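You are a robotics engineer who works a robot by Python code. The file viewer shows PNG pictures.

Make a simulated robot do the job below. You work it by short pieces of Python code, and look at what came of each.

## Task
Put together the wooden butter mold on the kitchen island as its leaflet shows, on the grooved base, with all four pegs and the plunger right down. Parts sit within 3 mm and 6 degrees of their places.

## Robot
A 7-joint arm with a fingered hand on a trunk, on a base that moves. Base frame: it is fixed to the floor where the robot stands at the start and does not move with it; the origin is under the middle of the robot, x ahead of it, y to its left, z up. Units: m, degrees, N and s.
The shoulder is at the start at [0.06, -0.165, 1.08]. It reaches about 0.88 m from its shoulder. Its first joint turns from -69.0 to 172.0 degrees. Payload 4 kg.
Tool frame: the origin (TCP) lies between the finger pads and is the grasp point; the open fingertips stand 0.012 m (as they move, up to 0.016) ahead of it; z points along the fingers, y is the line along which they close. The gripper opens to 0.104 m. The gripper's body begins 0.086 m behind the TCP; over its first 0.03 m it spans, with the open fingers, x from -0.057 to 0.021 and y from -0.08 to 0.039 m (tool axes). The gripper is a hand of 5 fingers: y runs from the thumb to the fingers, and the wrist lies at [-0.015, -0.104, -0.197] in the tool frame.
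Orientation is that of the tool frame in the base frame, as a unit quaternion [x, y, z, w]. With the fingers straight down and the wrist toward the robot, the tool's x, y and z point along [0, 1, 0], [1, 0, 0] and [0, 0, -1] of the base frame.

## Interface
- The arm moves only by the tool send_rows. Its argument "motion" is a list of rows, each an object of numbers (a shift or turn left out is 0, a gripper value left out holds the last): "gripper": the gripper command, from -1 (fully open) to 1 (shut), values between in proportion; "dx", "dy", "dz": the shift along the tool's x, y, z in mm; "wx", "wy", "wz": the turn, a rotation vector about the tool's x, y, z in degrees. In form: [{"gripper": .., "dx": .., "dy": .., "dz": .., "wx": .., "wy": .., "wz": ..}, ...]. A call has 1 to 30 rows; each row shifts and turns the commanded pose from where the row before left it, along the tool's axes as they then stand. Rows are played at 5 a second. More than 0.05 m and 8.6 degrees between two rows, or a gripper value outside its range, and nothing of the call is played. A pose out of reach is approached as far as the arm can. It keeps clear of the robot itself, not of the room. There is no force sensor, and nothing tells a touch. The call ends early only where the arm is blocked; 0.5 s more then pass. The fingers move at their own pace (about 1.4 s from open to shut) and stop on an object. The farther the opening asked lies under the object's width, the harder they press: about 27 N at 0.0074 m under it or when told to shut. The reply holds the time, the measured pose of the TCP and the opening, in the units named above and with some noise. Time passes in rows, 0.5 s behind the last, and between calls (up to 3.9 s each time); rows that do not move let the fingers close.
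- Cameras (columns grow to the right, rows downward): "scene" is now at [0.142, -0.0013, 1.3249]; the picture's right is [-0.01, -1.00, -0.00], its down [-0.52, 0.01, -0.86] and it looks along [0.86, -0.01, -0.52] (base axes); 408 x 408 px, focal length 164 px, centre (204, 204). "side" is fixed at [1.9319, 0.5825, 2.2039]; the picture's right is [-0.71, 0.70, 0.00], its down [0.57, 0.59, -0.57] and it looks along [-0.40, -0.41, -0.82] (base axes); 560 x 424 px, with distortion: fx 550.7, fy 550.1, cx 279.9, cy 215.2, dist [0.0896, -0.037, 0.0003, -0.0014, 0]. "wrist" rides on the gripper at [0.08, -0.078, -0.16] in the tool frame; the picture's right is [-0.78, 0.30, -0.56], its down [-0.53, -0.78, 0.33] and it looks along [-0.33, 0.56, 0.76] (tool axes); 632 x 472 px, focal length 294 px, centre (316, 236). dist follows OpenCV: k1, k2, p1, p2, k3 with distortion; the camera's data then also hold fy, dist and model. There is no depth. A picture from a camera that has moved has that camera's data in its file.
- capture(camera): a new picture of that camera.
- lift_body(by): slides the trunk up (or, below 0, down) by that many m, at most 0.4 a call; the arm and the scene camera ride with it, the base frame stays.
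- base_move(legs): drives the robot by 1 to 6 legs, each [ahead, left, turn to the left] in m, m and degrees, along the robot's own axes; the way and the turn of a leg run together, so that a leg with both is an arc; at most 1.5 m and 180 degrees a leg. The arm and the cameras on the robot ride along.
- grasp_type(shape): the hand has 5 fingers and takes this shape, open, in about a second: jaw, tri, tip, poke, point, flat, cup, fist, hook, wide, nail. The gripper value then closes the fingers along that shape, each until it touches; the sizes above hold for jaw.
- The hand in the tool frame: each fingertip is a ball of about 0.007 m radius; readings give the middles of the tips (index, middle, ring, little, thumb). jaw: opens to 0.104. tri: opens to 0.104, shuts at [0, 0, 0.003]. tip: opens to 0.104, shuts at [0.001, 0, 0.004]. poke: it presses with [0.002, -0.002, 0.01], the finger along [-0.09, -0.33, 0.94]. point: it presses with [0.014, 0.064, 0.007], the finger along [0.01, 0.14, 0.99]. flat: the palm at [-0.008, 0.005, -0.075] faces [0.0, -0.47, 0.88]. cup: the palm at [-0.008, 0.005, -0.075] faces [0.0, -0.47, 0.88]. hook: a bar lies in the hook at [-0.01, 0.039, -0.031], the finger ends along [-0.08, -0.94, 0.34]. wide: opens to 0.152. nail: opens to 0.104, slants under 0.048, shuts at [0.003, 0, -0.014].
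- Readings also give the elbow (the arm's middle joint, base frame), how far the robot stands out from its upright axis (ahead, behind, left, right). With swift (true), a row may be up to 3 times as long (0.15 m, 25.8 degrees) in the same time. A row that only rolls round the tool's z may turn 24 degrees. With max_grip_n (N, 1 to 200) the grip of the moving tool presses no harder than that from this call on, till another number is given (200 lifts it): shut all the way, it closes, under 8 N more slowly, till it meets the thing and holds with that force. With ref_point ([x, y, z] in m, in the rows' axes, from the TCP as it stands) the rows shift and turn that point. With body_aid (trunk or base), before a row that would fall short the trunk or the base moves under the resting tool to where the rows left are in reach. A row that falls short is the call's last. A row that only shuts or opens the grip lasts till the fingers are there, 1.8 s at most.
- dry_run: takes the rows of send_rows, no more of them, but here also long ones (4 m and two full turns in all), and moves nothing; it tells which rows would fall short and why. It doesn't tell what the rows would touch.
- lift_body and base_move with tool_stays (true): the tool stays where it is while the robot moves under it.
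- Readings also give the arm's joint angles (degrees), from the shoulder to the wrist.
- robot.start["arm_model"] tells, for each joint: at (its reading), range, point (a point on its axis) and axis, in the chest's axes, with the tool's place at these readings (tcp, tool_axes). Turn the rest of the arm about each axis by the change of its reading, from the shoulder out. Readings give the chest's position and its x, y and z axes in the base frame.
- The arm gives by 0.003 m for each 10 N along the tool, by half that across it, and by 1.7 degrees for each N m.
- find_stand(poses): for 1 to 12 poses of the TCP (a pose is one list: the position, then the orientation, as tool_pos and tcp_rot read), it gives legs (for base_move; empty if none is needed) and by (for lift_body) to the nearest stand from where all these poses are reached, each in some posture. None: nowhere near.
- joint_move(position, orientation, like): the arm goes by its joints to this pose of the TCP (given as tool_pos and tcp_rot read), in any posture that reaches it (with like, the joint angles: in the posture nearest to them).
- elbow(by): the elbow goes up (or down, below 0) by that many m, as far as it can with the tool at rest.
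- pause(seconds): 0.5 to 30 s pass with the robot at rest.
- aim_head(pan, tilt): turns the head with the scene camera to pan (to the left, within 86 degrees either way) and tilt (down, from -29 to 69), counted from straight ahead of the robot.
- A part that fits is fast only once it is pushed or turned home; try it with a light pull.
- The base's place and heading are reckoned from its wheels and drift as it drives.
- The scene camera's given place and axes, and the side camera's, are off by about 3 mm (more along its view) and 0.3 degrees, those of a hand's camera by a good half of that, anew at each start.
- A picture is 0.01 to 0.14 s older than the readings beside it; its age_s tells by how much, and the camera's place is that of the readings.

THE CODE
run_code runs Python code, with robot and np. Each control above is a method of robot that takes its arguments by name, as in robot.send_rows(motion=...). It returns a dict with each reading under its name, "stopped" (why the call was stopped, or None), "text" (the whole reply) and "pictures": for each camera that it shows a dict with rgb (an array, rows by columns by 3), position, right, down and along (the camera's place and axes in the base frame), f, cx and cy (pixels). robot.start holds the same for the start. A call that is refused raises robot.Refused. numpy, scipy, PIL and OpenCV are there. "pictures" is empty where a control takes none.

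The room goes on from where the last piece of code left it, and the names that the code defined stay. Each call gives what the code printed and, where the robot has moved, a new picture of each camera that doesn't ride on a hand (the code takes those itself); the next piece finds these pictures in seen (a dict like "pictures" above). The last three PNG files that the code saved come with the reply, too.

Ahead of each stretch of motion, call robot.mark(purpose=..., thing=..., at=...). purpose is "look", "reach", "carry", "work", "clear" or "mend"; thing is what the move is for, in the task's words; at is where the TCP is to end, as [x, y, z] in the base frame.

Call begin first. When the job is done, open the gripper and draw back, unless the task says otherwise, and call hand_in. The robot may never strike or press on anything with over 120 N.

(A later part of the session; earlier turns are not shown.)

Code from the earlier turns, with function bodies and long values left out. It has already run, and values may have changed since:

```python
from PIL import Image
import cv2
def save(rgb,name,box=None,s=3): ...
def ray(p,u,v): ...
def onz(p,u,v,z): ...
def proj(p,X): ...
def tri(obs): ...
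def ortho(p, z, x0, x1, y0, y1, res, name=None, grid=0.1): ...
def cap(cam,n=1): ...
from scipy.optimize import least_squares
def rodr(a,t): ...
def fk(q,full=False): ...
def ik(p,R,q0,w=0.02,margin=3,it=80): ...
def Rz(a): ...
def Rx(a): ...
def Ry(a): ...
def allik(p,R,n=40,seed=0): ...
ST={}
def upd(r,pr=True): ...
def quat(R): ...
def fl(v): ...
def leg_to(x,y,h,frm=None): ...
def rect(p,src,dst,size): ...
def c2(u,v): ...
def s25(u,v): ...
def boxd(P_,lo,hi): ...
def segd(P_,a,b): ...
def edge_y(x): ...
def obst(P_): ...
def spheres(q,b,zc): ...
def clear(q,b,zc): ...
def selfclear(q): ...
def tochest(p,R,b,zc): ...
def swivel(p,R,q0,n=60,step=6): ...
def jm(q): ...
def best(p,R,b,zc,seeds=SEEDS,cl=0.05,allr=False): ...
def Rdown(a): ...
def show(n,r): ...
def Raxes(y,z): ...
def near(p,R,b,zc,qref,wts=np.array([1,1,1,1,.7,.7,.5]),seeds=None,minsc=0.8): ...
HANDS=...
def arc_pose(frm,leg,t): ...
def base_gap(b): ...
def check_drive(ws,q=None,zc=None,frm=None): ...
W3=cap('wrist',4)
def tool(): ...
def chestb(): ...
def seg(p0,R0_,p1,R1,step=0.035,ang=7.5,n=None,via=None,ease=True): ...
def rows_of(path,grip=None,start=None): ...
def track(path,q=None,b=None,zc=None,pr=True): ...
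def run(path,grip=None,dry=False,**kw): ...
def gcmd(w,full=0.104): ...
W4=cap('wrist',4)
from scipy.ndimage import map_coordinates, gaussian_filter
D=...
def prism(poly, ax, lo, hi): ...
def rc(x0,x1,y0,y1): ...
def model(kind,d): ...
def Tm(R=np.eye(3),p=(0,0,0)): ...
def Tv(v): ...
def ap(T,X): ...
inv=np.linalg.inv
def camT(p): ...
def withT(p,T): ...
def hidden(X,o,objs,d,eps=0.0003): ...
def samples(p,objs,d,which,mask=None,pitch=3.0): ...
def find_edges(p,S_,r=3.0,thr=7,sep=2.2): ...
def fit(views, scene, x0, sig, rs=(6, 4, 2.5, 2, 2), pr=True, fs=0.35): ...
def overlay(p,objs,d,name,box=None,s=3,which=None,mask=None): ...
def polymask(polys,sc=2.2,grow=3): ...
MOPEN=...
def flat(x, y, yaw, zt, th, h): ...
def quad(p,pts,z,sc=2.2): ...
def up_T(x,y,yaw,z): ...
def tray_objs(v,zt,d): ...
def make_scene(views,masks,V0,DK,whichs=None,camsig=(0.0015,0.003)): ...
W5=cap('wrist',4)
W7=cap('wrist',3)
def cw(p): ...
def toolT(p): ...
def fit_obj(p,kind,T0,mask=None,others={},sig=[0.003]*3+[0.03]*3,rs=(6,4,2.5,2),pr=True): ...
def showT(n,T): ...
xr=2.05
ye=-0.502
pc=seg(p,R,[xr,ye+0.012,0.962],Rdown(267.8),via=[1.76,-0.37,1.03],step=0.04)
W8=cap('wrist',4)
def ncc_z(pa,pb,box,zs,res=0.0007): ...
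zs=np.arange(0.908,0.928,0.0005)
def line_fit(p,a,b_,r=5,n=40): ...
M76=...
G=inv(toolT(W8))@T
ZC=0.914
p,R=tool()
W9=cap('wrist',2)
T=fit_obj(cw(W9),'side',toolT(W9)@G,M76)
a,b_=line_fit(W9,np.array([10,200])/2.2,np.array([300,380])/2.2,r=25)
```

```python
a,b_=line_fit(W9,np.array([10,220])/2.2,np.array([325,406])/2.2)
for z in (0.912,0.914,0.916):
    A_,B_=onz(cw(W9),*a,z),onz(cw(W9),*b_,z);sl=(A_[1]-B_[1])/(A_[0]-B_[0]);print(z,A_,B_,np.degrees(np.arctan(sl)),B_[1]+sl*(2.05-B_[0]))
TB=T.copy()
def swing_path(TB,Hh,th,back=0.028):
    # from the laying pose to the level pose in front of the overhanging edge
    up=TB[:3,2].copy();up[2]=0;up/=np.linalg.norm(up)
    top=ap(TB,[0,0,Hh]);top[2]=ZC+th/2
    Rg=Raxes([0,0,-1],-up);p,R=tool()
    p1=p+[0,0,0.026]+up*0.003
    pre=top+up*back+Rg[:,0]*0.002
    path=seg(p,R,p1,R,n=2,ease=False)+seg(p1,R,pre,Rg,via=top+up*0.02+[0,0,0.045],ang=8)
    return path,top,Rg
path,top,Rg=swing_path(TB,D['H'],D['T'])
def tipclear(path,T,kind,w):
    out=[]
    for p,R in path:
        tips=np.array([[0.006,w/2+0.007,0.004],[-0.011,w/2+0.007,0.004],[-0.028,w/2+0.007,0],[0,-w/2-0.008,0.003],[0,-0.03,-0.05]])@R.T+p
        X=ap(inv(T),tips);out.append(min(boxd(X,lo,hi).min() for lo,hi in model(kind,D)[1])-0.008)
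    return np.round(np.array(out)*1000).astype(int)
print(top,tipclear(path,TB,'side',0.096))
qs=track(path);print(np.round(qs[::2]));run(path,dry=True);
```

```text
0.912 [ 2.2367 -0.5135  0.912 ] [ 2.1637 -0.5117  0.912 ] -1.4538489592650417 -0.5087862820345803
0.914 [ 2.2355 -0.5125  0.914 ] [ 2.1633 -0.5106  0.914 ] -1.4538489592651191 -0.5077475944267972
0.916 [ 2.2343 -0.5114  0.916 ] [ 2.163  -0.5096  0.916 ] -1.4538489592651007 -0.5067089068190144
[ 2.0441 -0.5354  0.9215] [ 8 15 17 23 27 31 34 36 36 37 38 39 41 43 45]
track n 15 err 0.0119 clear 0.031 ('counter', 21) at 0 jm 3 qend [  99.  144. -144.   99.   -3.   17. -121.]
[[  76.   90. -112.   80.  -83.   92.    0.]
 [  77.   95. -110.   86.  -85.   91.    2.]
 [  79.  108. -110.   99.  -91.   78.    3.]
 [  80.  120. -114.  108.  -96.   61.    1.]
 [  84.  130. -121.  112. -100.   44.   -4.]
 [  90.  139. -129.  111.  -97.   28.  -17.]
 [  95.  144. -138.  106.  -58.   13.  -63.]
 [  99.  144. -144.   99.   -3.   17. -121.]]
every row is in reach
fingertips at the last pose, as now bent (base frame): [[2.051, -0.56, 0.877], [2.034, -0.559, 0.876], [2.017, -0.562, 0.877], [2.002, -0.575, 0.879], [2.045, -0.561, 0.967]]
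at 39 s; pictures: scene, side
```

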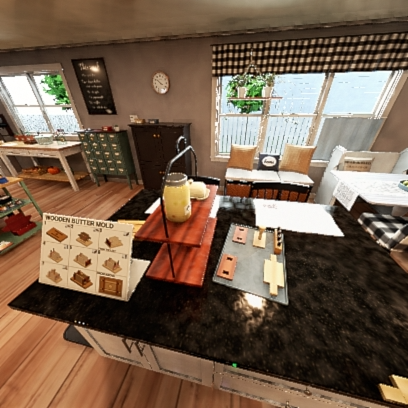

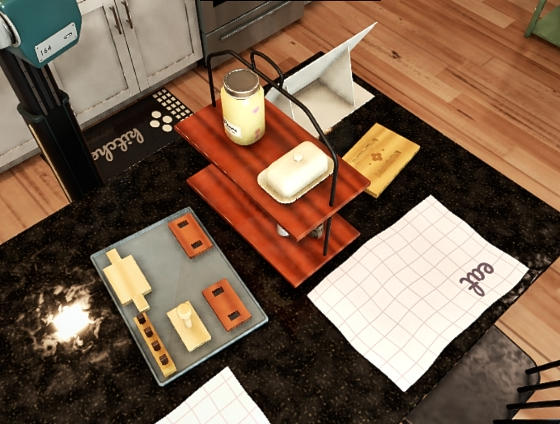

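```python
r=robot.dry_run(motion=rows_of(path));print({k:v for k,v in r.items() if k not in('text','pictures')})
robot.mark(purpose='reach',thing='first side board, regrip at its top edge',at=fl(top))
p,R=tool()
run([(p,R)]+path,grip=gcmd(0.096))
r=upd(robot.grasp_type(shape='tri'));print(ST['fingertips'])
W10=cap('wrist',4)
save(W10['rgb'],'a.png',None,2.2)
```

```text
{'stopped': None, 'every row is in reach': '', 'fingertips at the last pose, as now bent (base frame)': [[2.051, -0.56, 0.877], [2.034, -0.559, 0.876], [2.017, -0.562, 0.877], [2.002, -0.575, 0.879], [2.045, -0.561, 0.967]]}
t 44.8 stop None pos [2.0453, -0.563, 0.9234] rot [-0.705, 0.017, -0.01, 0.709] w 0.0963 q [101.2, 146.3, -144.4, 98.7, -3.6, 17.9, -122.2] base [1.5165, -0.8182, 100.2] chest [1.5249, -0.8171, 1.3274]
  err mm [0.4 0.5 1.9] deg [0.34 0.56 0.24] elbow [1.9134, -0.9559, 1.2571]
t 45.7 stop None pos [2.0452, -0.5631, 0.9234] rot [-0.705, 0.018, -0.011, 0.709] w 0.0978 q [101.2, 146.3, -144.4, 98.7, -3.6, 18.0, -122.2] base [1.5165, -0.8182, 100.2] chest [1.5249, -0.8171, 1.3274]
[[0.0092, 0.0576, 0.0028], [-0.0099, 0.0594, 0.004], [-0.0251, -0.0074, -0.0524], [-0.0364, -0.0098, -0.0571], [-0.0005, -0.0591, 0.0022]]
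at 46 s; pictures: scene, side, a.png
```

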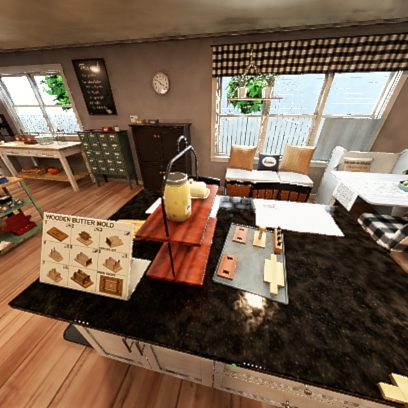

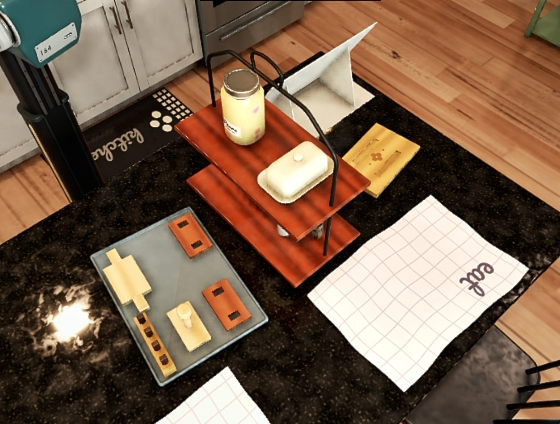

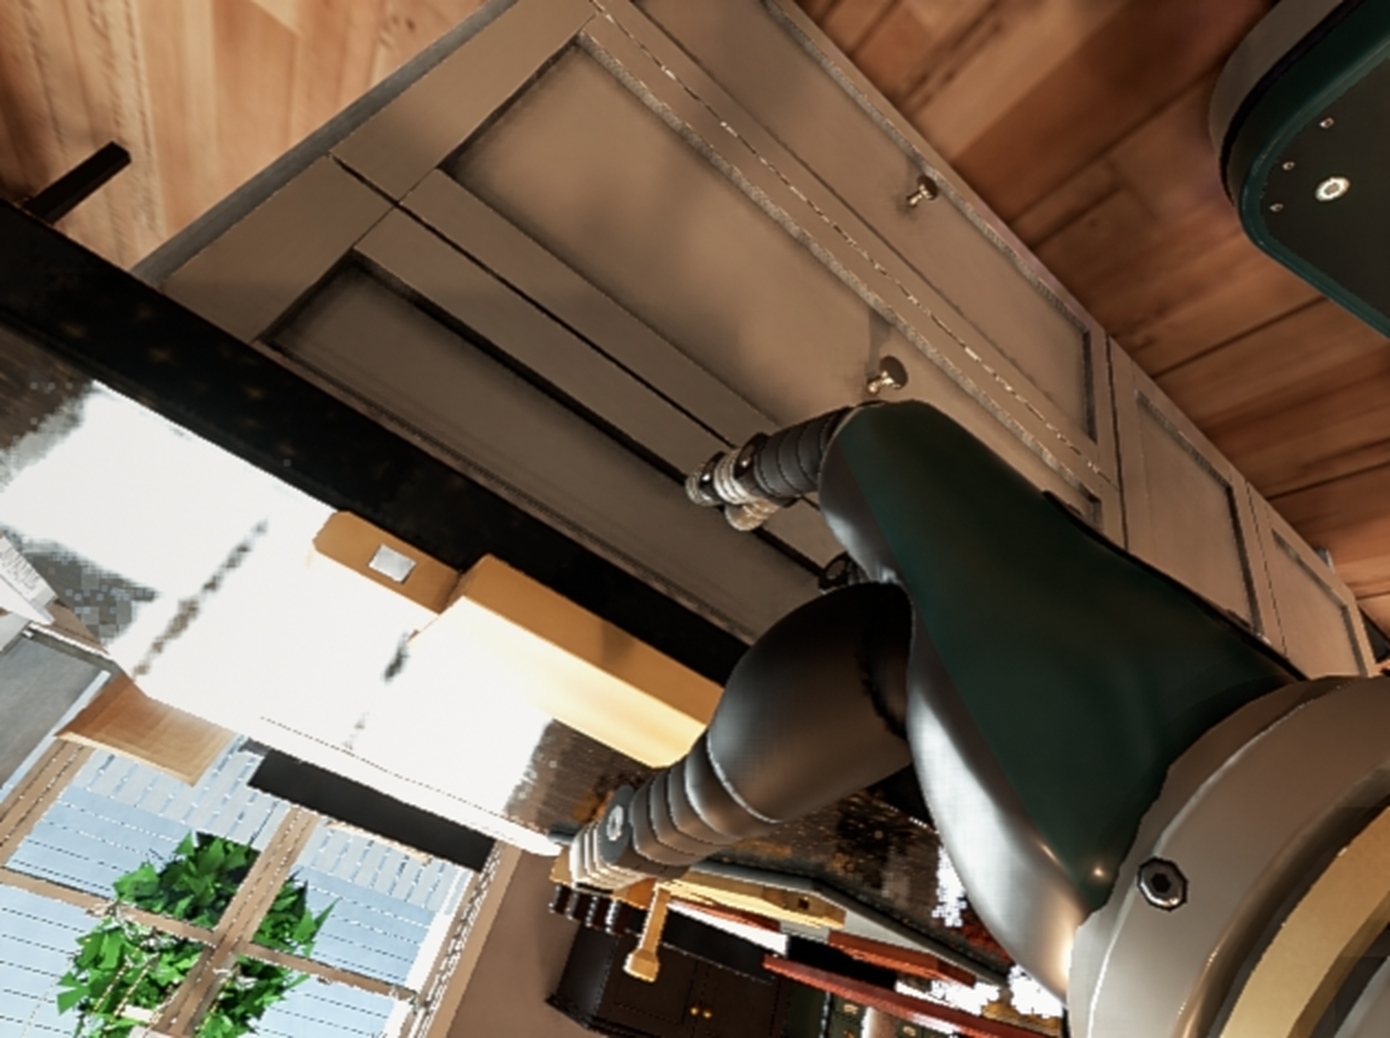

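```python
up=TB[:3,2].copy();up[2]=0;up/=np.linalg.norm(up);cB=ap(TB,[0,0,D['H']/2])
TF=flat(cB[0],cB[1],np.arctan2(up[1],up[0]),ZC,D['T'],D['H'])
im1=overlay(cw(W10),{'o':('side',TF)},D,None,(120,210,350,370),5,mask=MOPEN)
T=fit_obj(cw(W10),'side',TF,MOPEN,sig=[0.002]*3+[0.01]*3);showT('pred',TF);showT('fit',T)
print(ap(TF,[0,0,D['H']]),ap(T,[0,0,D['H']]))
Image.fromarray(im1).save('a.png')
save(W10['rgb'],'b.png',(130,220,240,300),10)
```

```text
fit [((0, 'o'), 163, 0.2)]
pred p [2047.5 -455.2  921.5] axes x [ 0.999 -0.042  0.   ] y [0. 0. 1.] z [-0.042 -0.999  0.   ]
fit p [2047.1 -459.5  924.2] axes x [ 0.999 -0.038 -0.005] y [0.005 0.004 1.   ] z [-0.038 -0.999  0.004]
[ 2.0441 -0.5354  0.9215] [ 2.0441 -0.5398  0.9245]
at 46 s; pictures: a.png, b.png
```

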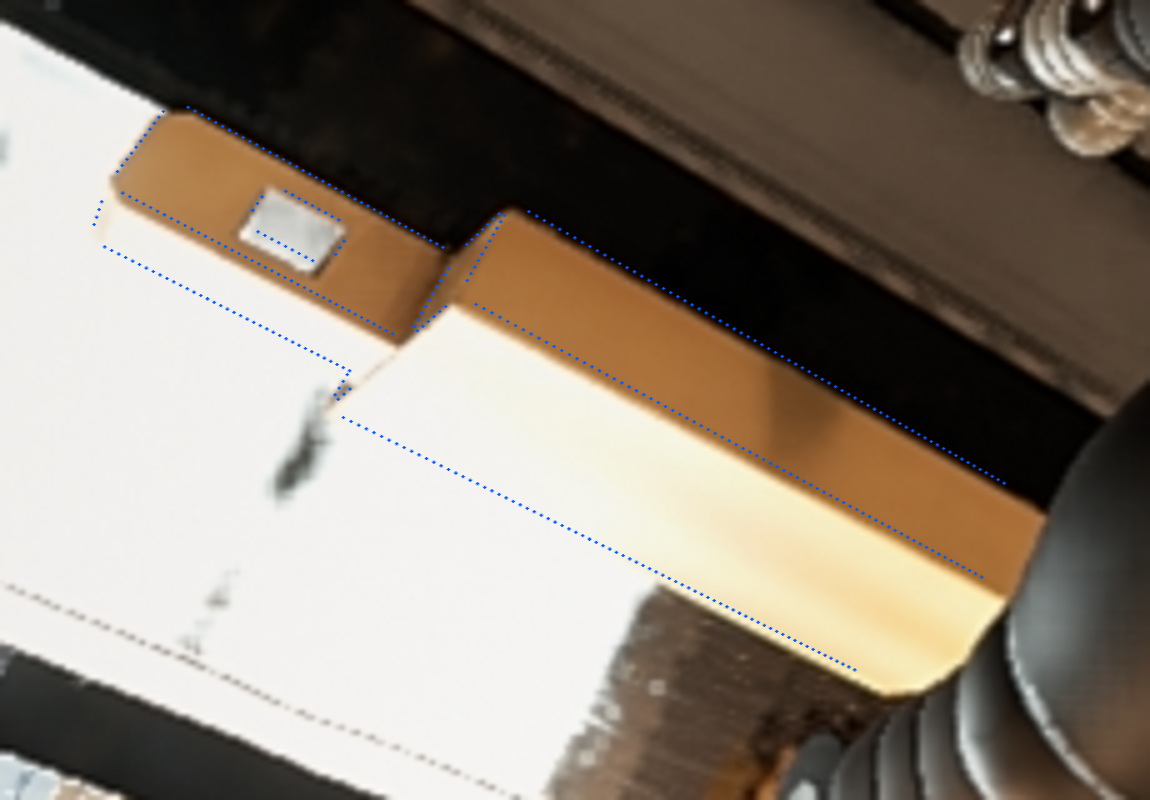

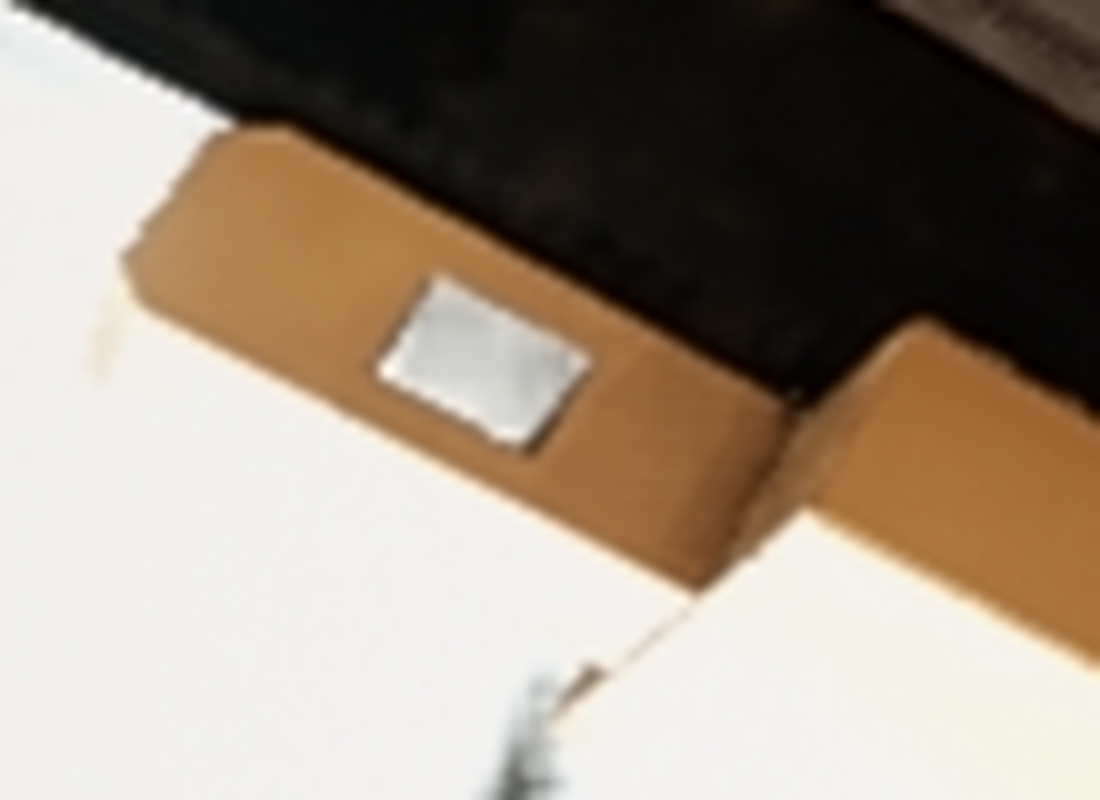

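```python
D['T']=0.0155
p,R=tool()
g=np.array([2.0441,-0.536,0.922])+Rg[:,2]*0.011
path=seg(p,R,g,Rg,n=3)
run(path,grip=gcmd(0.036))
r=upd(robot.send_rows(motion=[{'gripper':1}],max_grip_n=200));print(ST['fingertips'])
W11=cap('wrist',3)
save(W11['rgb'],'a.png',None,2.2)
```

```text
t 47.0 stop None pos [2.0443, -0.5266, 0.92] rot [-0.707, 0.015, -0.013, 0.707] w 0.0419 q [103.8, 142.1, -145.3, 99.1, -3.5, 13.0, -120.3] base [1.5165, -0.8182, 100.2] chest [1.525, -0.8168, 1.3274]
  err mm [-0.3 -1.6 -2. ] deg [0.   0.16 0.16] elbow [1.9282, -0.9359, 1.2521]
t 48.5 stop None pos [2.0445, -0.5267, 0.9197] rot [-0.707, 0.016, -0.013, 0.707] w 0.0108 q [103.8, 142.1, -145.3, 99.1, -3.5, 13.0, -120.4] base [1.5165, -0.8182, 100.2] chest [1.5251, -0.8167, 1.3274]
[[0.0088, 0.0098, 0.0041], [-0.0091, 0.0104, 0.0044], [-0.0245, -0.0067, -0.0563], [-0.0359, -0.0077, -0.0618], [-0.0005, -0.0168, 0.0028]]
at 48 s; pictures: scene, side, a.png
```

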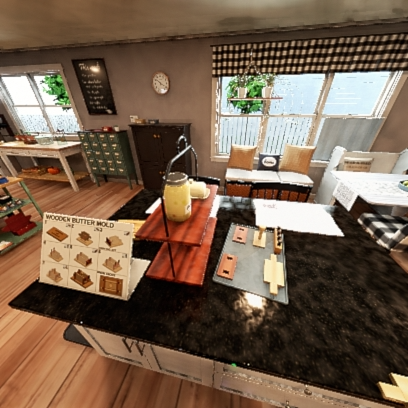

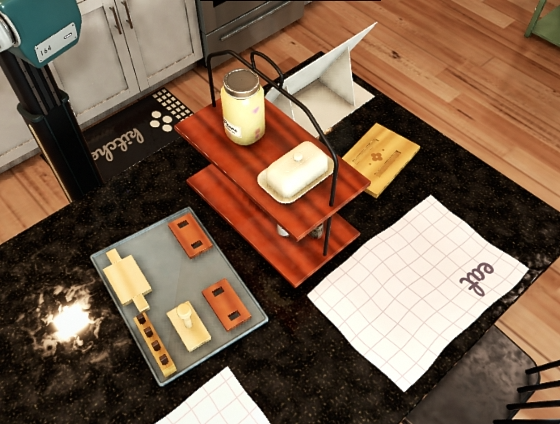

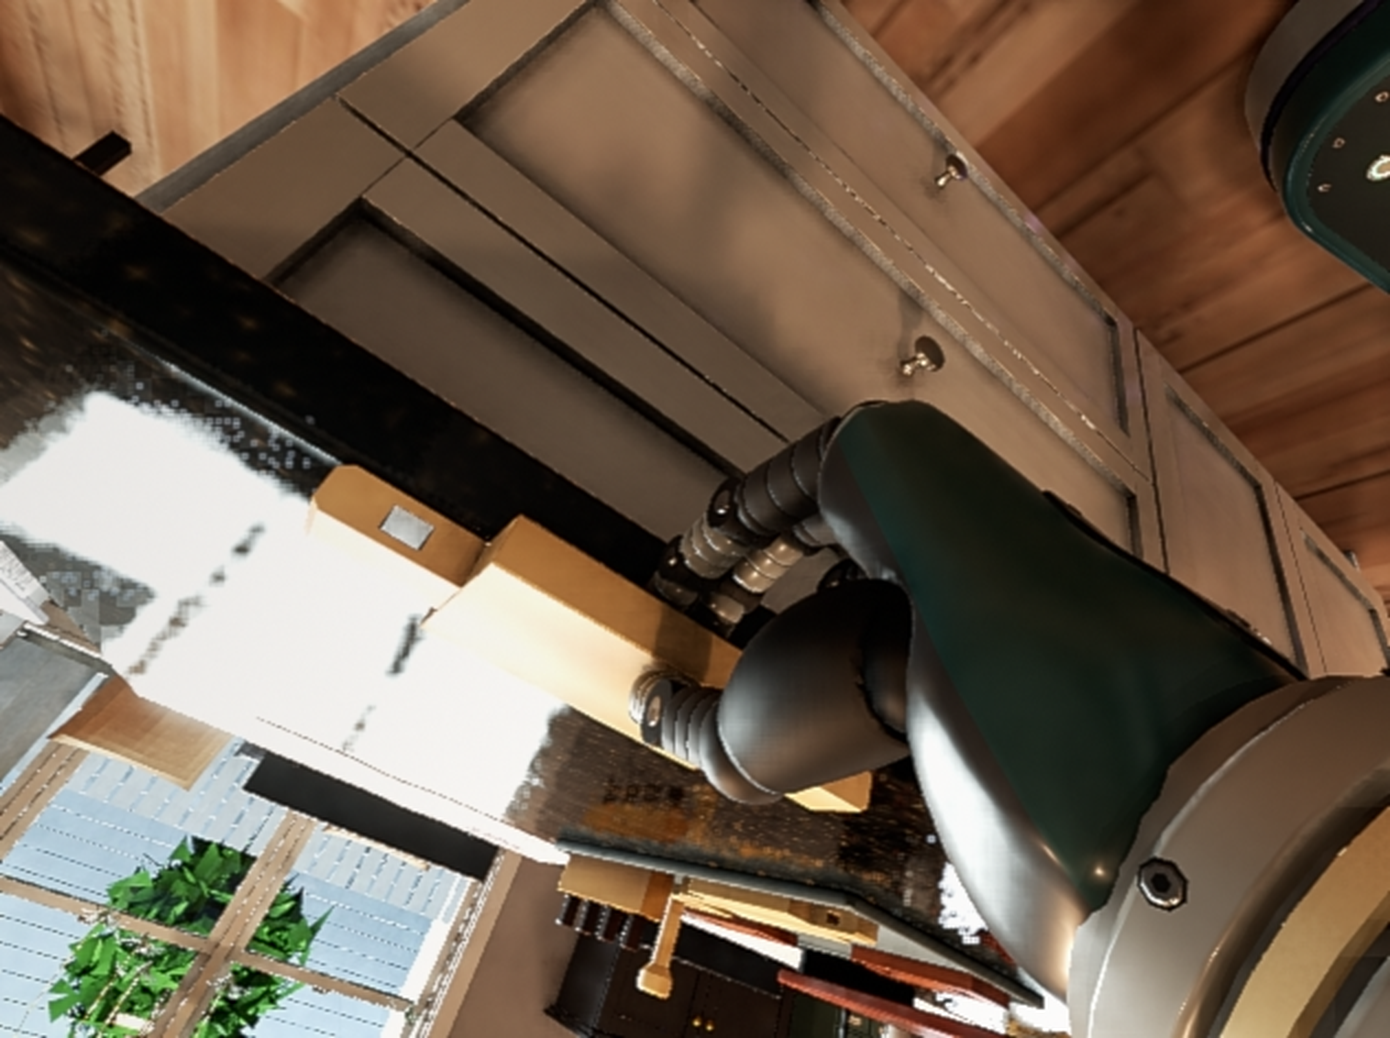

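```python
BS=(0.99,-0.70,178.);ZB=1.405
def back_plan(pf,Rf,pc,Rc,b=BS,zc=ZB):
    res=best(pf,Rf,b,zc,[[10,100,-80,80,-130,40,-60]],allr=True);out=[]
    for sc,q,c in sorted(res,key=lambda r:r[1][0])[::2]:
        top=np.array(pf)+[0,0,0.12]
        path=seg(pf,Rf,top,Rf,ease=False)+seg(top,Rf,pc,Rc,via=[pf[0],pf[1],pc[2]],ease=False)
        qs=track(path,q,b,zc,pr=False);cs=min(clear(x,b,zc)[0] for x in qs)
        print(np.round(q).astype(int),round(c[0],3),'->',np.round(qs[-1]).astype(int),'min clear',round(cs,3),'jm',round(min(jm(x) for x in qs)))
for pf in ([0.948,0.039,0.997],[0.956,-0.039,0.997]):
    back_plan(np.array(pf),Rdown(96.6),np.array([0.93,-0.15,1.29]),Rdown(96.6))
```

```text
[  51  112 -122   84 -161   15  -47] 0.087 -> [ -63  144 -111  130  -72  -87  -93] min clear 0.112 jm 3
[  59  114 -125   84 -151   16  -62] 0.087 -> [ -63  144 -111  130  -72  -87  -93] min clear 0.111 jm 3
[  69  117 -127   84 -143   19  -77] 0.087 -> [ 119  144  -73  133 -122  112 -131] min clear 0.022 jm 3
[  79  121 -129   84 -137   24  -91] 0.085 -> [ 119  144  -73  133 -122  112 -131] min clear 0.022 jm 3
[  91  127 -129   84 -134   30 -105] 0.06 -> [ 119  144  -73  133 -122  112 -131] min clear 0.022 jm 3
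[ 103  133 -127   84 -134   37 -117] 0.046 -> [ 119  144  -73  133 -122  112 -131] min clear 0.022 jm 3
[ 114  139 -123   84 -136   45 -129] 0.022 -> [ 119  144  -73  133 -122  112 -131] min clear 0.019 jm 3
[  68  125 -128  102 -161   29  -62] 0.033 -> [ 119  144  -73  133 -122  112 -131] min clear 0.032 jm 3
[  78  130 -129  102 -154   32  -77] 0.03 -> [ 119  144  -73  133 -122  112 -131] min clear 0.032 jm 3
[  88  136 -129  102 -149   37  -92] 0.026 -> [ 119  144  -73  133 -122  112 -131] min clear 0.032 jm 3
[  99  142 -127  102 -146   42 -106] 0.014 -> [ 119  144  -73  133 -122  112 -131] min clear 0.032 jm 3
at 48 s; pictures: none, as the robot has not moved
```

```python
def back_plan(pf,Rf,pc,Rc,b,zc=ZB,k=3):
    res=best(pf,Rf,b,zc,[[10,100,-80,80,-130,40,-60],[60,115,-125,85,-140,20,-70]],allr=True)
    for sc,q,c in sorted(res,key=lambda r:r[1][0])[::k]:
        path=seg(pf,Rf,pc,Rc,ease=False)
        qs=track(path,q,b,zc,pr=False);cs=min(clear(x,b,zc)[0] for x in qs)
        print('  ',np.round(q).astype(int),round(c[0],3),'->',np.round(qs[-1]).astype(int),'min clear',round(cs,3),'jm',round(min(jm(x) for x in qs)))
for b in [(1.1,-0.70,178),(1.15,-0.72,178),(1.05,-0.74,165)]:
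  print(b,base_gap(np.array(b)))
  for pf in ([0.948,0.039,0.997],[0.956,-0.039,0.997]):
    back_plan(np.array(pf),Rdown(96.6),np.array([0.95,-0.03,1.285]),Rdown(96.6),b);print()
```

```text
(1.1, -0.7, 178) 0.015499980133534375
   [ -18  107  -64   83 -160   15  -25] 0.087 -> [  32  144  -70  109  -92   40 -107] min clear 0.109 jm 3
   [   0  105  -75   83 -149   18  -43] 0.087 -> [  32  144  -70  109  -92   40 -107] min clear 0.109 jm 3
   [  21  104  -89   83 -141   21  -57] 0.087 -> [  32  144  -70  109  -92   40 -107] min clear 0.108 jm 3
   [  43  105 -104   83 -137   25  -68] 0.087 -> [  35  143  -70  109  -94   42 -108] min clear 0.107 jm 4
   [  66  107 -118   83 -135   30  -79] 0.071 -> [  57  136  -70  109 -104   61 -111] min clear 0.058 jm 11
   [  90  112 -129   83 -135   37  -92] 0.023 -> [  77  132  -73  109 -112   76 -116] min clear -0.003 jm 15
   [ 111  121 -133   83 -138   46 -107] -0.013 -> [  95  129  -78  109 -120   87 -122] min clear -0.032 jm 17
   [ 131  131 -130   83 -145   56 -123] -0.001 -> [ 116  127  -84  109 -129   98 -130] min clear -0.026 jm 15
   [ 148  141 -124   83 -155   65 -140] -0.054 -> [ 139  126  -92  109 -141  109 -140] min clear -0.059 jm 6

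   [  16  109  -87  101 -160   31  -35] 0.037 -> [  32  144  -70  109  -92   40 -107] min clear 0.046 jm 3
   [  38  109 -102  101 -154   34  -48] 0.037 -> [  32  144  -70  109  -92   40 -107] min clear 0.046 jm 3
   [  60  112 -115  101 -151   38  -61] 0.037 -> [  45  140  -70  109  -99   51 -109] min clear 0.046 jm 7
   [  82  118 -126  101 -148   44  -76] 0.011 -> [  67  134  -72  109 -108   69 -114] min clear 0.014 jm 13
   [ 103  126 -131  101 -148   52  -93] -0.031 -> [  88  130  -76  109 -117   83 -120] min clear -0.029 jm 15
   [ 122  137 -131  101 -151   61 -111] -0.012 -> [ 109  127  -82  109 -126   95 -127] min clear -0.03 jm 10

(1.15, -0.72, 178) 0.03329998013353441
   [ -50  112  -39   75 -156    9  -16] 0.087 -> [ -12  144  -73   96 -161  -12  -14] min clear 0.105 jm 3
   [ -42  108  -41   75 -139   12  -39] 0.087 -> [ -12  144  -73   96 -161  -12  -14] min clear 0.106 jm 3
   [ -25  104  -48   75 -129   16  -59] 0.087 -> [ -12  144  -73   96 -161  -12  -14] min clear 0.106 jm 3
   [  -3  100  -62   75 -126   21  -70] 0.087 -> [   8  144  -64  102  -76   27 -109] min clear 0.106 jm 3
   [  20   99  -80   75 -125   25  -76] 0.087 -> [  24  138  -63  102  -89   41 -106] min clear 0.102 jm 9
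   [  44   99  -98   75 -125   28  -81] 0.074 -> [  46  130  -64  102 -102   59 -108] min clear 0.07 jm 17
   [  67  100 -115   75 -126   31  -86] 0.052 -> [  69  124  -69  102 -112   74 -113] min clear 0.009 jm 23
   [  91  103 -131   75 -128   36  -93] 0.023 -> [  88  121  -76  102 -119   85 -118] min clear -0.026 jm 24
   [ 114  110 -140   75 -133   44 -103] -0.009 -> [ 104  119  -83  102 -125   92 -123] min clear -0.039 jm 16
   [ 134  121 -140   75 -142   54 -118] -0.014 -> [ 120  119  -90  102 -132   98 -128] min clear -0.034 jm 14
   [ 151  132 -133   75 -153   62 -133] -0.041 -> [ 142  120 -100  102 -142  106 -136] min clear -0.034 jm 9

   [ -34  113  -49   95 -160   24  -16] 0.037 -> [ -12  144  -73   96 -161  -12  -14] min clear 0.046 jm 3
   [ -15  108  -58   95 -151   27  -34] 0.037 -> [   9  144  -64  102  -76   27 -109] min clear 0.046 jm 3
   [   7  105  -73   95 -146   31  -47] 0.037 -> [   9  144  -64  102  -76   27 -109] min clear 0.046 jm 3
   [  30  104  -89   95 -144   35  -57] 0.037 -> [  26  137  -63  102  -90   42 -106] min clear 0.046 jm 10
   [  53  105 -105   95 -143   39  -65] 0.035 -> [  50  129  -64  102 -104   62 -109] min clear 0.046 jm 18
   [  76  108 -121   95 -142   43  -74] 0.017 -> [  73  123  -70  102 -113   77 -114] min clear -0.006 jm 24
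   [  99  114 -132   95 -143   50  -86] -0.035 -> [  92  120  -78  102 -121   86 -119] min clear -0.035 jm 22
   [ 120  124 -136   95 -148   58 -101] -0.02 -> [ 111  119  -86  102 -128   94 -125] min clear -0.039 jm 17
   [ 138  136 -134   95 -155   67 -119] -0.03 -> [ 132  119  -95  102 -137  102 -132] min clear -0.024 jm 12

(1.05, -0.74, 165) 0.02280988712631754
   [ -52  112  -29   75 -157    9  -28] 0.087 -> [  -8  144  -66   99 -161   -9  -24] min clear 0.105 jm 3
   [ -46  108  -29   75 -140   12  -52] 0.087 -> [  -8  144  -66   99 -161   -9  -24] min clear 0.105 jm 3
   [ -32  102  -33   75 -129   17  -73] 0.087 -> [  -8  144  -66   99 -161   -9  -24] min clear 0.105 jm 3
   [  -9   97  -47   75 -126   22  -84] 0.087 -> [   7  143  -58  103  -73   24 -119] min clear 0.103 jm 4
   [  13   96  -65   75 -126   25  -89] 0.084 -> [  19  136  -57  103  -86   36 -115] min clear 0.095 jm 11
   [  36   95  -85   75 -126   27  -92] 0.073 -> [  42  127  -58  103  -99   54 -116] min clear 0.072 jm 20
   [  58   95 -104   75 -126   28  -95] 0.063 -> [  66  120  -66  103 -109   70 -121] min clear 0.024 jm 27
   [  81   96 -124   75 -127   31  -98] 0.052 -> [  89  116  -76  103 -117   81 -125] min clear -0.005 jm 29
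   [ 104   99 -141   75 -128   34 -103] 0.035 -> [ 106  115  -86  103 -122   88 -129] min clear -0.0 jm 15

   [ -27  110  -45   95 -160   25  -33] 0.036 -> [   6  143  -58  103  -72   23 -120] min clear 0.046 jm 4
   [  -7  105  -57   95 -153   28  -50] 0.035 -> [   6  143  -58  103  -72   23 -120] min clear 0.046 jm 4
   [  15  102  -73   95 -148   31  -60] 0.034 -> [   9  141  -58  103  -77   26 -118] min clear 0.046 jm 6
   [  37  102  -90   95 -146   34  -68] 0.033 -> [  36  129  -57  103  -96   50 -115] min clear 0.046 jm 18
   [  60  103 -108   95 -145   37  -76] 0.031 -> [  62  121  -64  103 -108   67 -120] min clear 0.033 jm 25
   [  83  105 -124   95 -144   40  -84] 0.018 -> [  84  116  -74  103 -115   79 -124] min clear -0.009 jm 25
   [ 106  111 -137   95 -144   46  -96] 0.0 -> [ 103  115  -83  103 -121   86 -128] min clear -0.011 jm 18
   [ 127  122 -141   95 -147   55 -111] 0.0 -> [ 120  115  -93  103 -127   93 -133] min clear -0.005 jm 12
   [ 144  135 -138   95 -153   64 -129] -0.031 -> [ 140  116 -104  103 -134  100 -139] min clear -0.015 jm 13
at 48 s; pictures: none, as the robot has not moved
```

```python
BS=(1.15,-0.72,178.)
HELD=np.zeros((0,4))
def spheres(q,b,zc):
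    p,R,pts,_=fk(q,True);Rb=Rz(b[2]);o=np.array([b[0],b[1],zc])
    sh,el,wr=pts[1],pts[3],pts[5];t1=np.linspace(0,1,7)[:,None];t2=np.linspace(0,1,10)[1:,None];H_=np.vstack([HANDS,HELD])
    L=np.vstack([np.c_[sh+(el-sh)*t1,np.full(7,0.06)],np.c_[el+(wr-el)*t2,np.full(9,0.05)],np.c_[p+H_[:,:3]@R.T,H_[:,3]]])
    L[:,:3]=L[:,:3]@Rb.T+o
    return L
HELD_SIDE=np.array([[x,0,z,0.01] for x,z in[(-0.06,0.065),(0.06,0.065),(0,0.065),(-0.1,0.04),(0.1,0.04),(-0.1,0.015),(0.1,0.015)]])
robot.mark(purpose='carry',thing='first side board',at=[0.948,0.039,0.997])
p,R=tool()
path=seg(p,R,p+[0,-0.02,0.045],R,n=3,via=p+[0,0,0.025]);track(path)
run(path);print(ST['fingertips'])
W12=cap('wrist',3);save(W12['rgb'],'a.png',None,2)
HELD=HELD_SIDE
qc,e=ik(*tochest([0.95,-0.03,1.285],Rdown(96.6),BS,ZB),[24,138,-63,102,-89,41,-106]);print(qc,e)
def jsim(q1):
    q0=np.array(ST['joint angles']);b,zc=chestb()
    for t in np.linspace(0,1,9):
        q=q0+(q1-q0)*t;p,R=fk(q);c=clear(q,b,zc);print(np.round(Rz(b[2])@p+[b[0],b[1],zc],3),round(c[0],3),c[1:])
jsim(qc)
legs=check_drive([(1.14,-1.14,172),BS],q=qc,zc=ZB)
```

```text
track n 4 err 0.0001 clear 0.013 ('counter', 21) at 0 jm 3 qend [  94.  144. -139.  106.    1.   14. -121.]
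t 49.8 stop None pos [2.0433, -0.5464, 0.9649] rot [0.708, -0.013, 0.016, -0.706] w 0.0066 q [94.3, 144.6, -138.4, 106.0, -3.2, 13.4, -118.0] base [1.5165, -0.8182, 100.2] chest [1.525, -0.817, 1.3274]
  err mm [-1.2  0.3  0.2] deg [-0.17 -0.48  0.  ] elbow [1.9226, -0.9565, 1.2933]
[[0.0062, 0.0093, 0.0038], [-0.0062, 0.0111, 0.0026], [-0.025, -0.0056, -0.0644], [-0.0372, -0.0056, -0.0704], [-0.0014, -0.015, 0.0036]]
[  23.9066  137.9885  -62.646   102.4526  -89.2737   40.8718 -106.1911] 1.8943687720282253e-05
[ 2.046 -0.546  0.968] 0.032 ('counter', 21)
[ 2.073 -0.553  1.011] 0.055 ('counter', 25)
[ 2.092 -0.556  1.049] 0.076 ('counter', 25)
[ 2.106 -0.556  1.082] 0.098 ('counter', 22)
[ 2.117 -0.551  1.11 ] 0.114 ('counter', 22)
[ 2.128 -0.542  1.136] 0.133 ('counter', 22)
[ 2.14  -0.528  1.16 ] 0.156 ('counter', 22)
[ 2.15  -0.506  1.184] 0.182 ('counter', 22)
[ 2.157 -0.475  1.207] 0.212 ('counter', 24)
leg [ 0.051  0.527 71.8  ] min clear -0.04 ('arch', 21) at 15 base gap 0.074 ymin -1.14
leg [ 0.027 -0.419  6.   ] min clear 0.025 ('leaf', 22) at 10 base gap 0.033 ymin -1.14
at 50 s; pictures: scene, side, a.png
```

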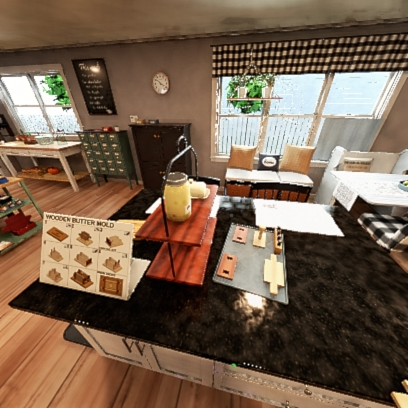

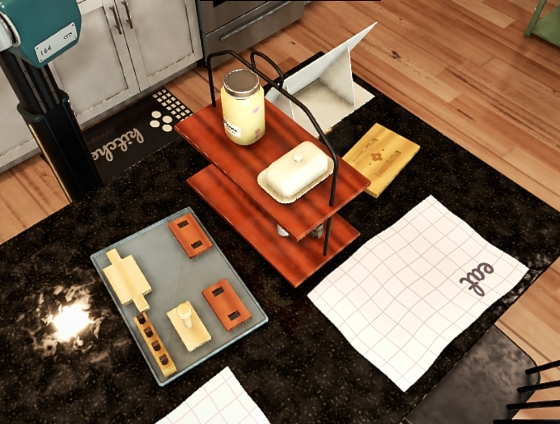

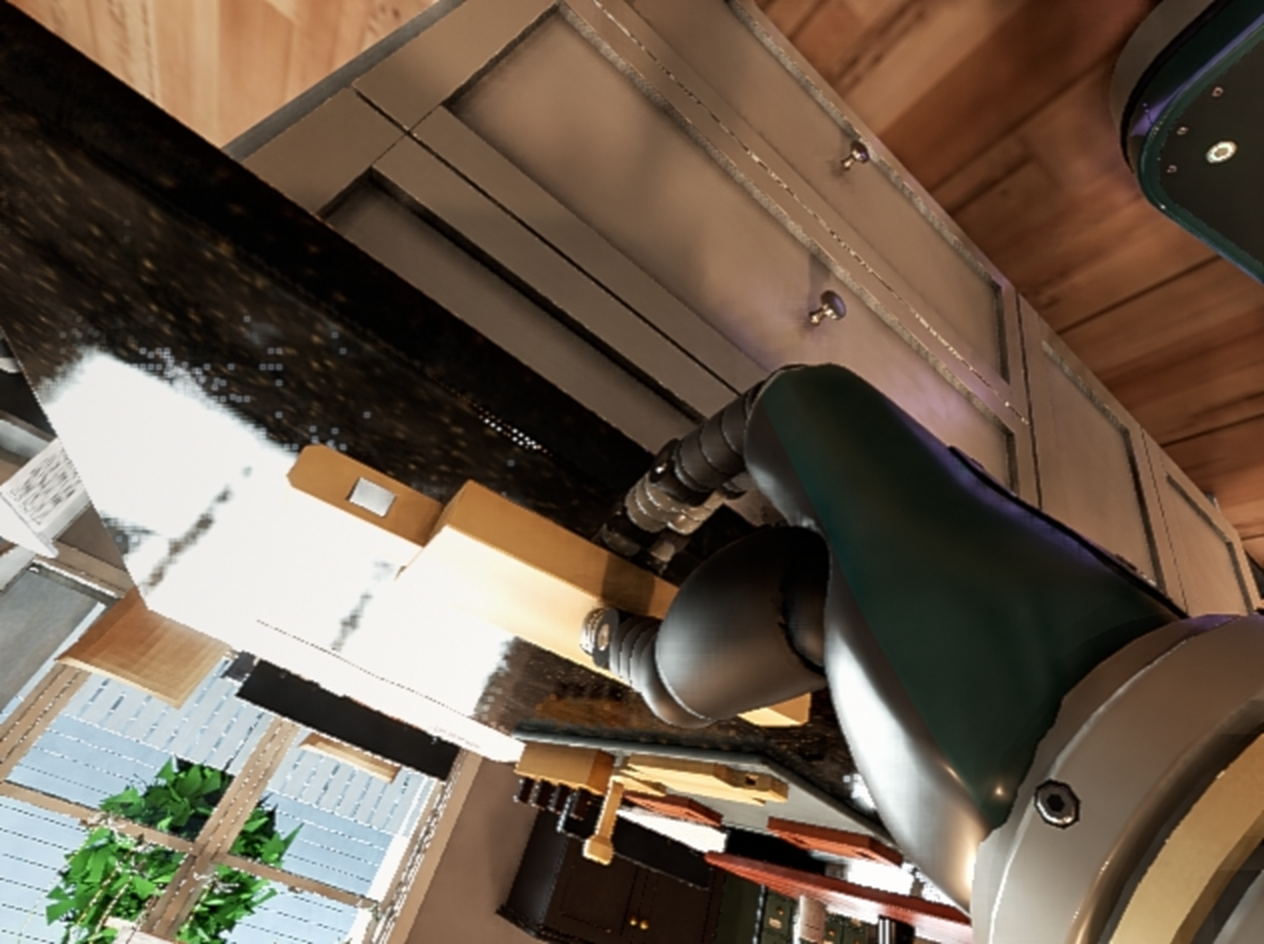

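```python
D.update(T=0.016,hw=0.009,h0=0.0148,h1=0.0272)
MTRI=polymask([[(645,590),(665,540),(720,480),(830,415),(870,398),(925,398),(1390,690),(1390,1038),(1060,1038),(915,770),(800,800),(740,805),(690,770),(635,740),(628,700),(660,668),(720,685),(740,650),(700,625)]])
G0=inv(toolT(W11))@Tm(p=[0,-0.0005,0.001])@TF;showT('expected',G0)
for W_ in (W11,W12):
    T=fit_obj(cw(W_),'side',toolT(W_)@G0,MTRI,sig=[0.002]*3+[0.05]*3,rs=(8,6,4,2.5,2));G=inv(toolT(W_))@T;showT('in hand',G);print('top',ap(G,[0,0,D['H']]),np.round(ap(inv(G),ST['fingertips'])*1000,1))
im=overlay(cw(W12),{'o':('side',T)},D,None,(120,190,430,390),4,mask=MTRI)
TT=toolT(W12)
for f in ST['fingertips']:
    X=ap(TT,f);u=(proj(cw(W12),X)[0]-[120,190])*4;rr=0.007*294/((X-W12['position'])@W12['along'])*4;cv2.circle(im,(int(u[0]),int(u[1])),int(rr),(0,255,0),1)
Image.fromarray(im).save('a.png')
save(np.clip(W12['rgb']/255,0,1)**0.6*255,'b.png',(260,200,400,370),7)
```

```text
expected p [-0.9 -2.8 73. ] axes x [ 1.    -0.005 -0.001] y [-0.005 -1.    -0.   ] z [-0.001  0.    -1.   ]
fit [((0, 'o'), 168, 0.18)]
in hand p [ 1.5 -3.6 74.6] axes x [ 1.    -0.004 -0.005] y [-0.004 -1.     0.009] z [-0.005 -0.009 -1.   ]
top [ 0.0011 -0.0044 -0.0057] [[  5.  -13.6  70.7]
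 [ -7.4 -15.4  71.9]
 [-25.8   0.8 139.2]
 [-37.9   0.8 145.2]
 [ -2.5  10.7  71.1]]
fit [((0, 'o'), 117, 0.51)]
in hand p [-4.   7.  73.1] axes x [ 0.999 -0.012  0.053] y [-0.02  -0.988  0.156] z [ 0.051 -0.156 -0.986]
top [ 0.0001 -0.0056 -0.0062] [[  6.5 -13.3  68.5]
 [ -6.  -15.   68.7]
 [-28.1  -8.5 136.5]
 [-40.7  -9.2 141.8]
 [ -0.8  10.9  72.1]]
at 50 s; pictures: a.png, b.png
```

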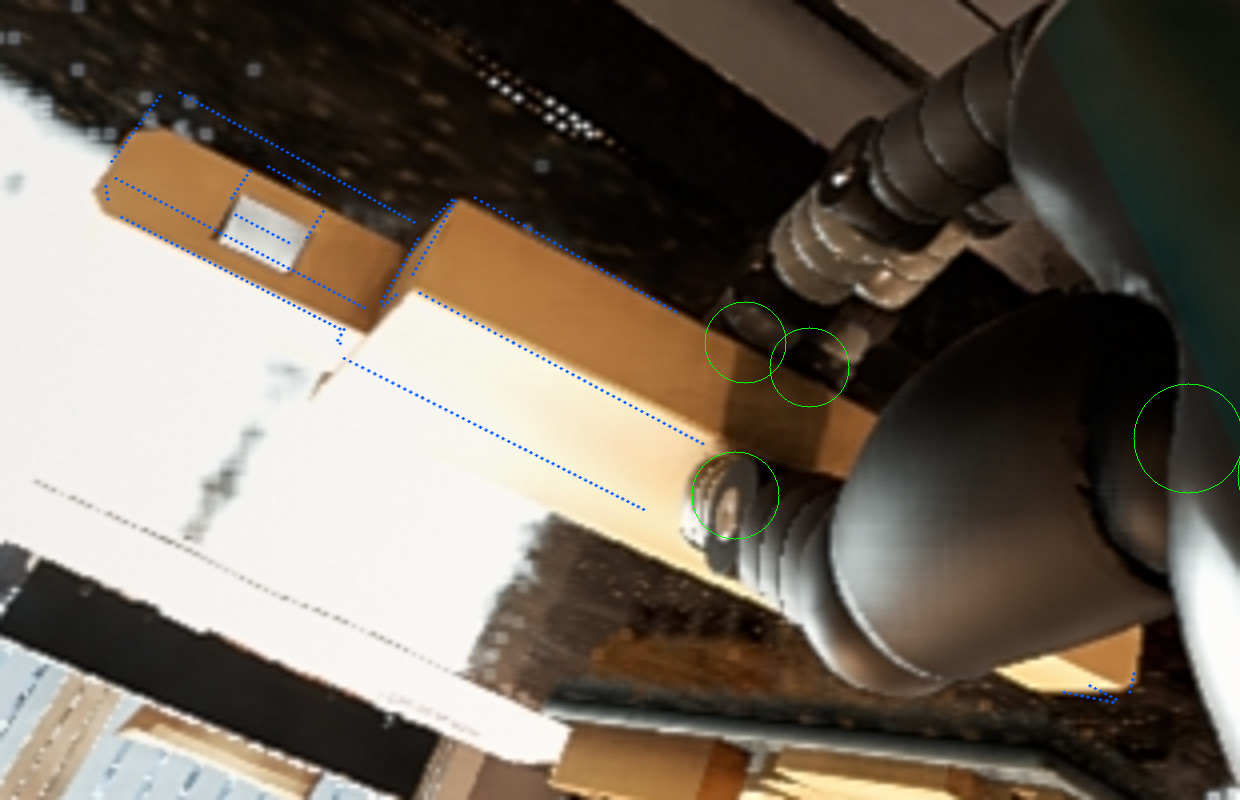

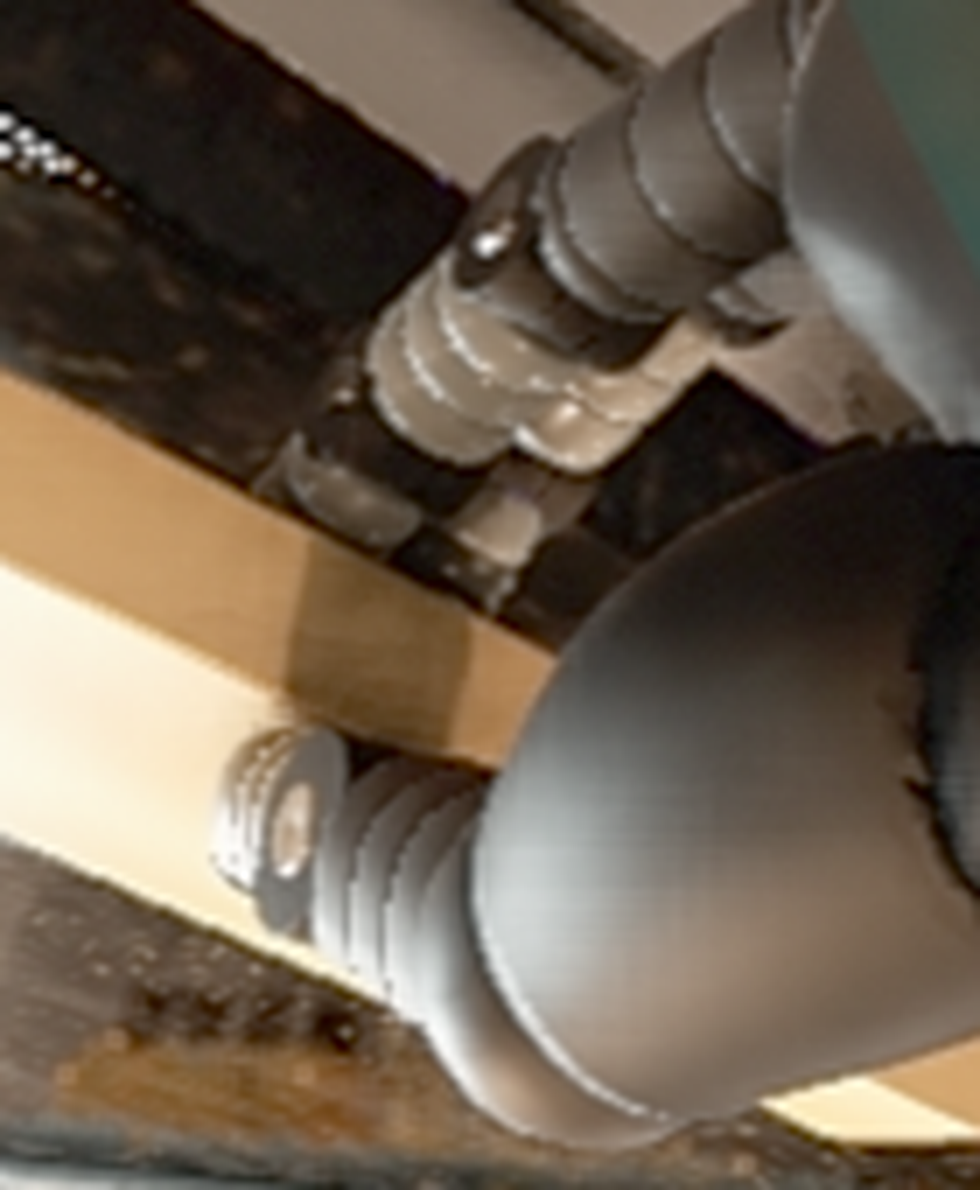

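```python
def pnp(p,T0,pts,uvs,sig=[0.004]*3+[0.1]*3,pr=True):
    pts=np.array(pts,float);uvs=np.array(uvs,float);sig=np.array(sig)
    f=lambda z:np.r_[(proj(p,ap(T0@Tv(z*sig),pts))-uvs).ravel(),z*0.5]
    s=least_squares(f,np.zeros(6))
    if pr: print('pnp res',np.round(f(s.x)[:-6],1))
    return T0@Tv(s.x*sig)
l=D['L']/2;t=D['T']/2;H=D['H']
uv=np.array([(460,199),(415,289),(311,399),(367,333),(403,246),(240,193),(310,229),(288,271),(219,236)])/4+[120,190]
pts=[(l,-t,H),(l,t,H),(l,t,0),(l,t,D['t1']),(l,-t,D['t1']),(l+D['h1'],-.0045,D['t1']),(l+D['h0'],-.0045,D['t1']),(l+D['h0'],.0045,D['t1']),(l+D['h1'],.0045,D['t1'])]
T=pnp(cw(W12),toolT(W12)@G0,pts,uv);showT('pnp',inv(toolT(W12))@T)
T=fit_obj(cw(W12),'side',T,MTRI,sig=[0.002]*3+[0.05]*3,rs=(2,2,1.5));G=inv(toolT(W12))@T;showT('in hand',G);print('top',ap(G,[0,0,D['H']]),np.round(ap(inv(G),ST['fingertips'])*1000,1))
overlay(cw(W12),{'o':('side',T)},D,'a.png',(120,190,430,390),4,mask=MTRI)
W12b=cap('wrist',3);print(np.abs(W12b['rgb']-W12['rgb'])[210:370,130:400].mean())
```

```text
pnp res [-1.  -0.8 -0.7 -0.2 -1.3 -0.4  0.4 -0.   1.7  0.6  0.3 -0.3  1.5 -0.6  0.6  0.8 -1.5  0.9]
pnp p [-4.3  2.3 79.7] axes x [ 0.996 -0.075  0.046] y [-0.076 -0.997  0.023] z [ 0.044 -0.027 -0.999]
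fit [((0, 'o'), 141, 0.14)]
in hand p [-3.  -1.1 77.2] axes x [ 0.998 -0.059  0.028] y [-0.059 -0.998  0.016] z [ 0.027 -0.018 -0.999]
top [-0.0008 -0.0025 -0.0031] [[  6.5 -12.1  73.4]
 [ -6.  -13.2  74.3]
 [-25.6   3.5 141. ]
 [-38.    4.1 146.7]
 [  0.4  12.6  73.9]]
2.5718055555555552
at 50 s; pictures: a.png
```

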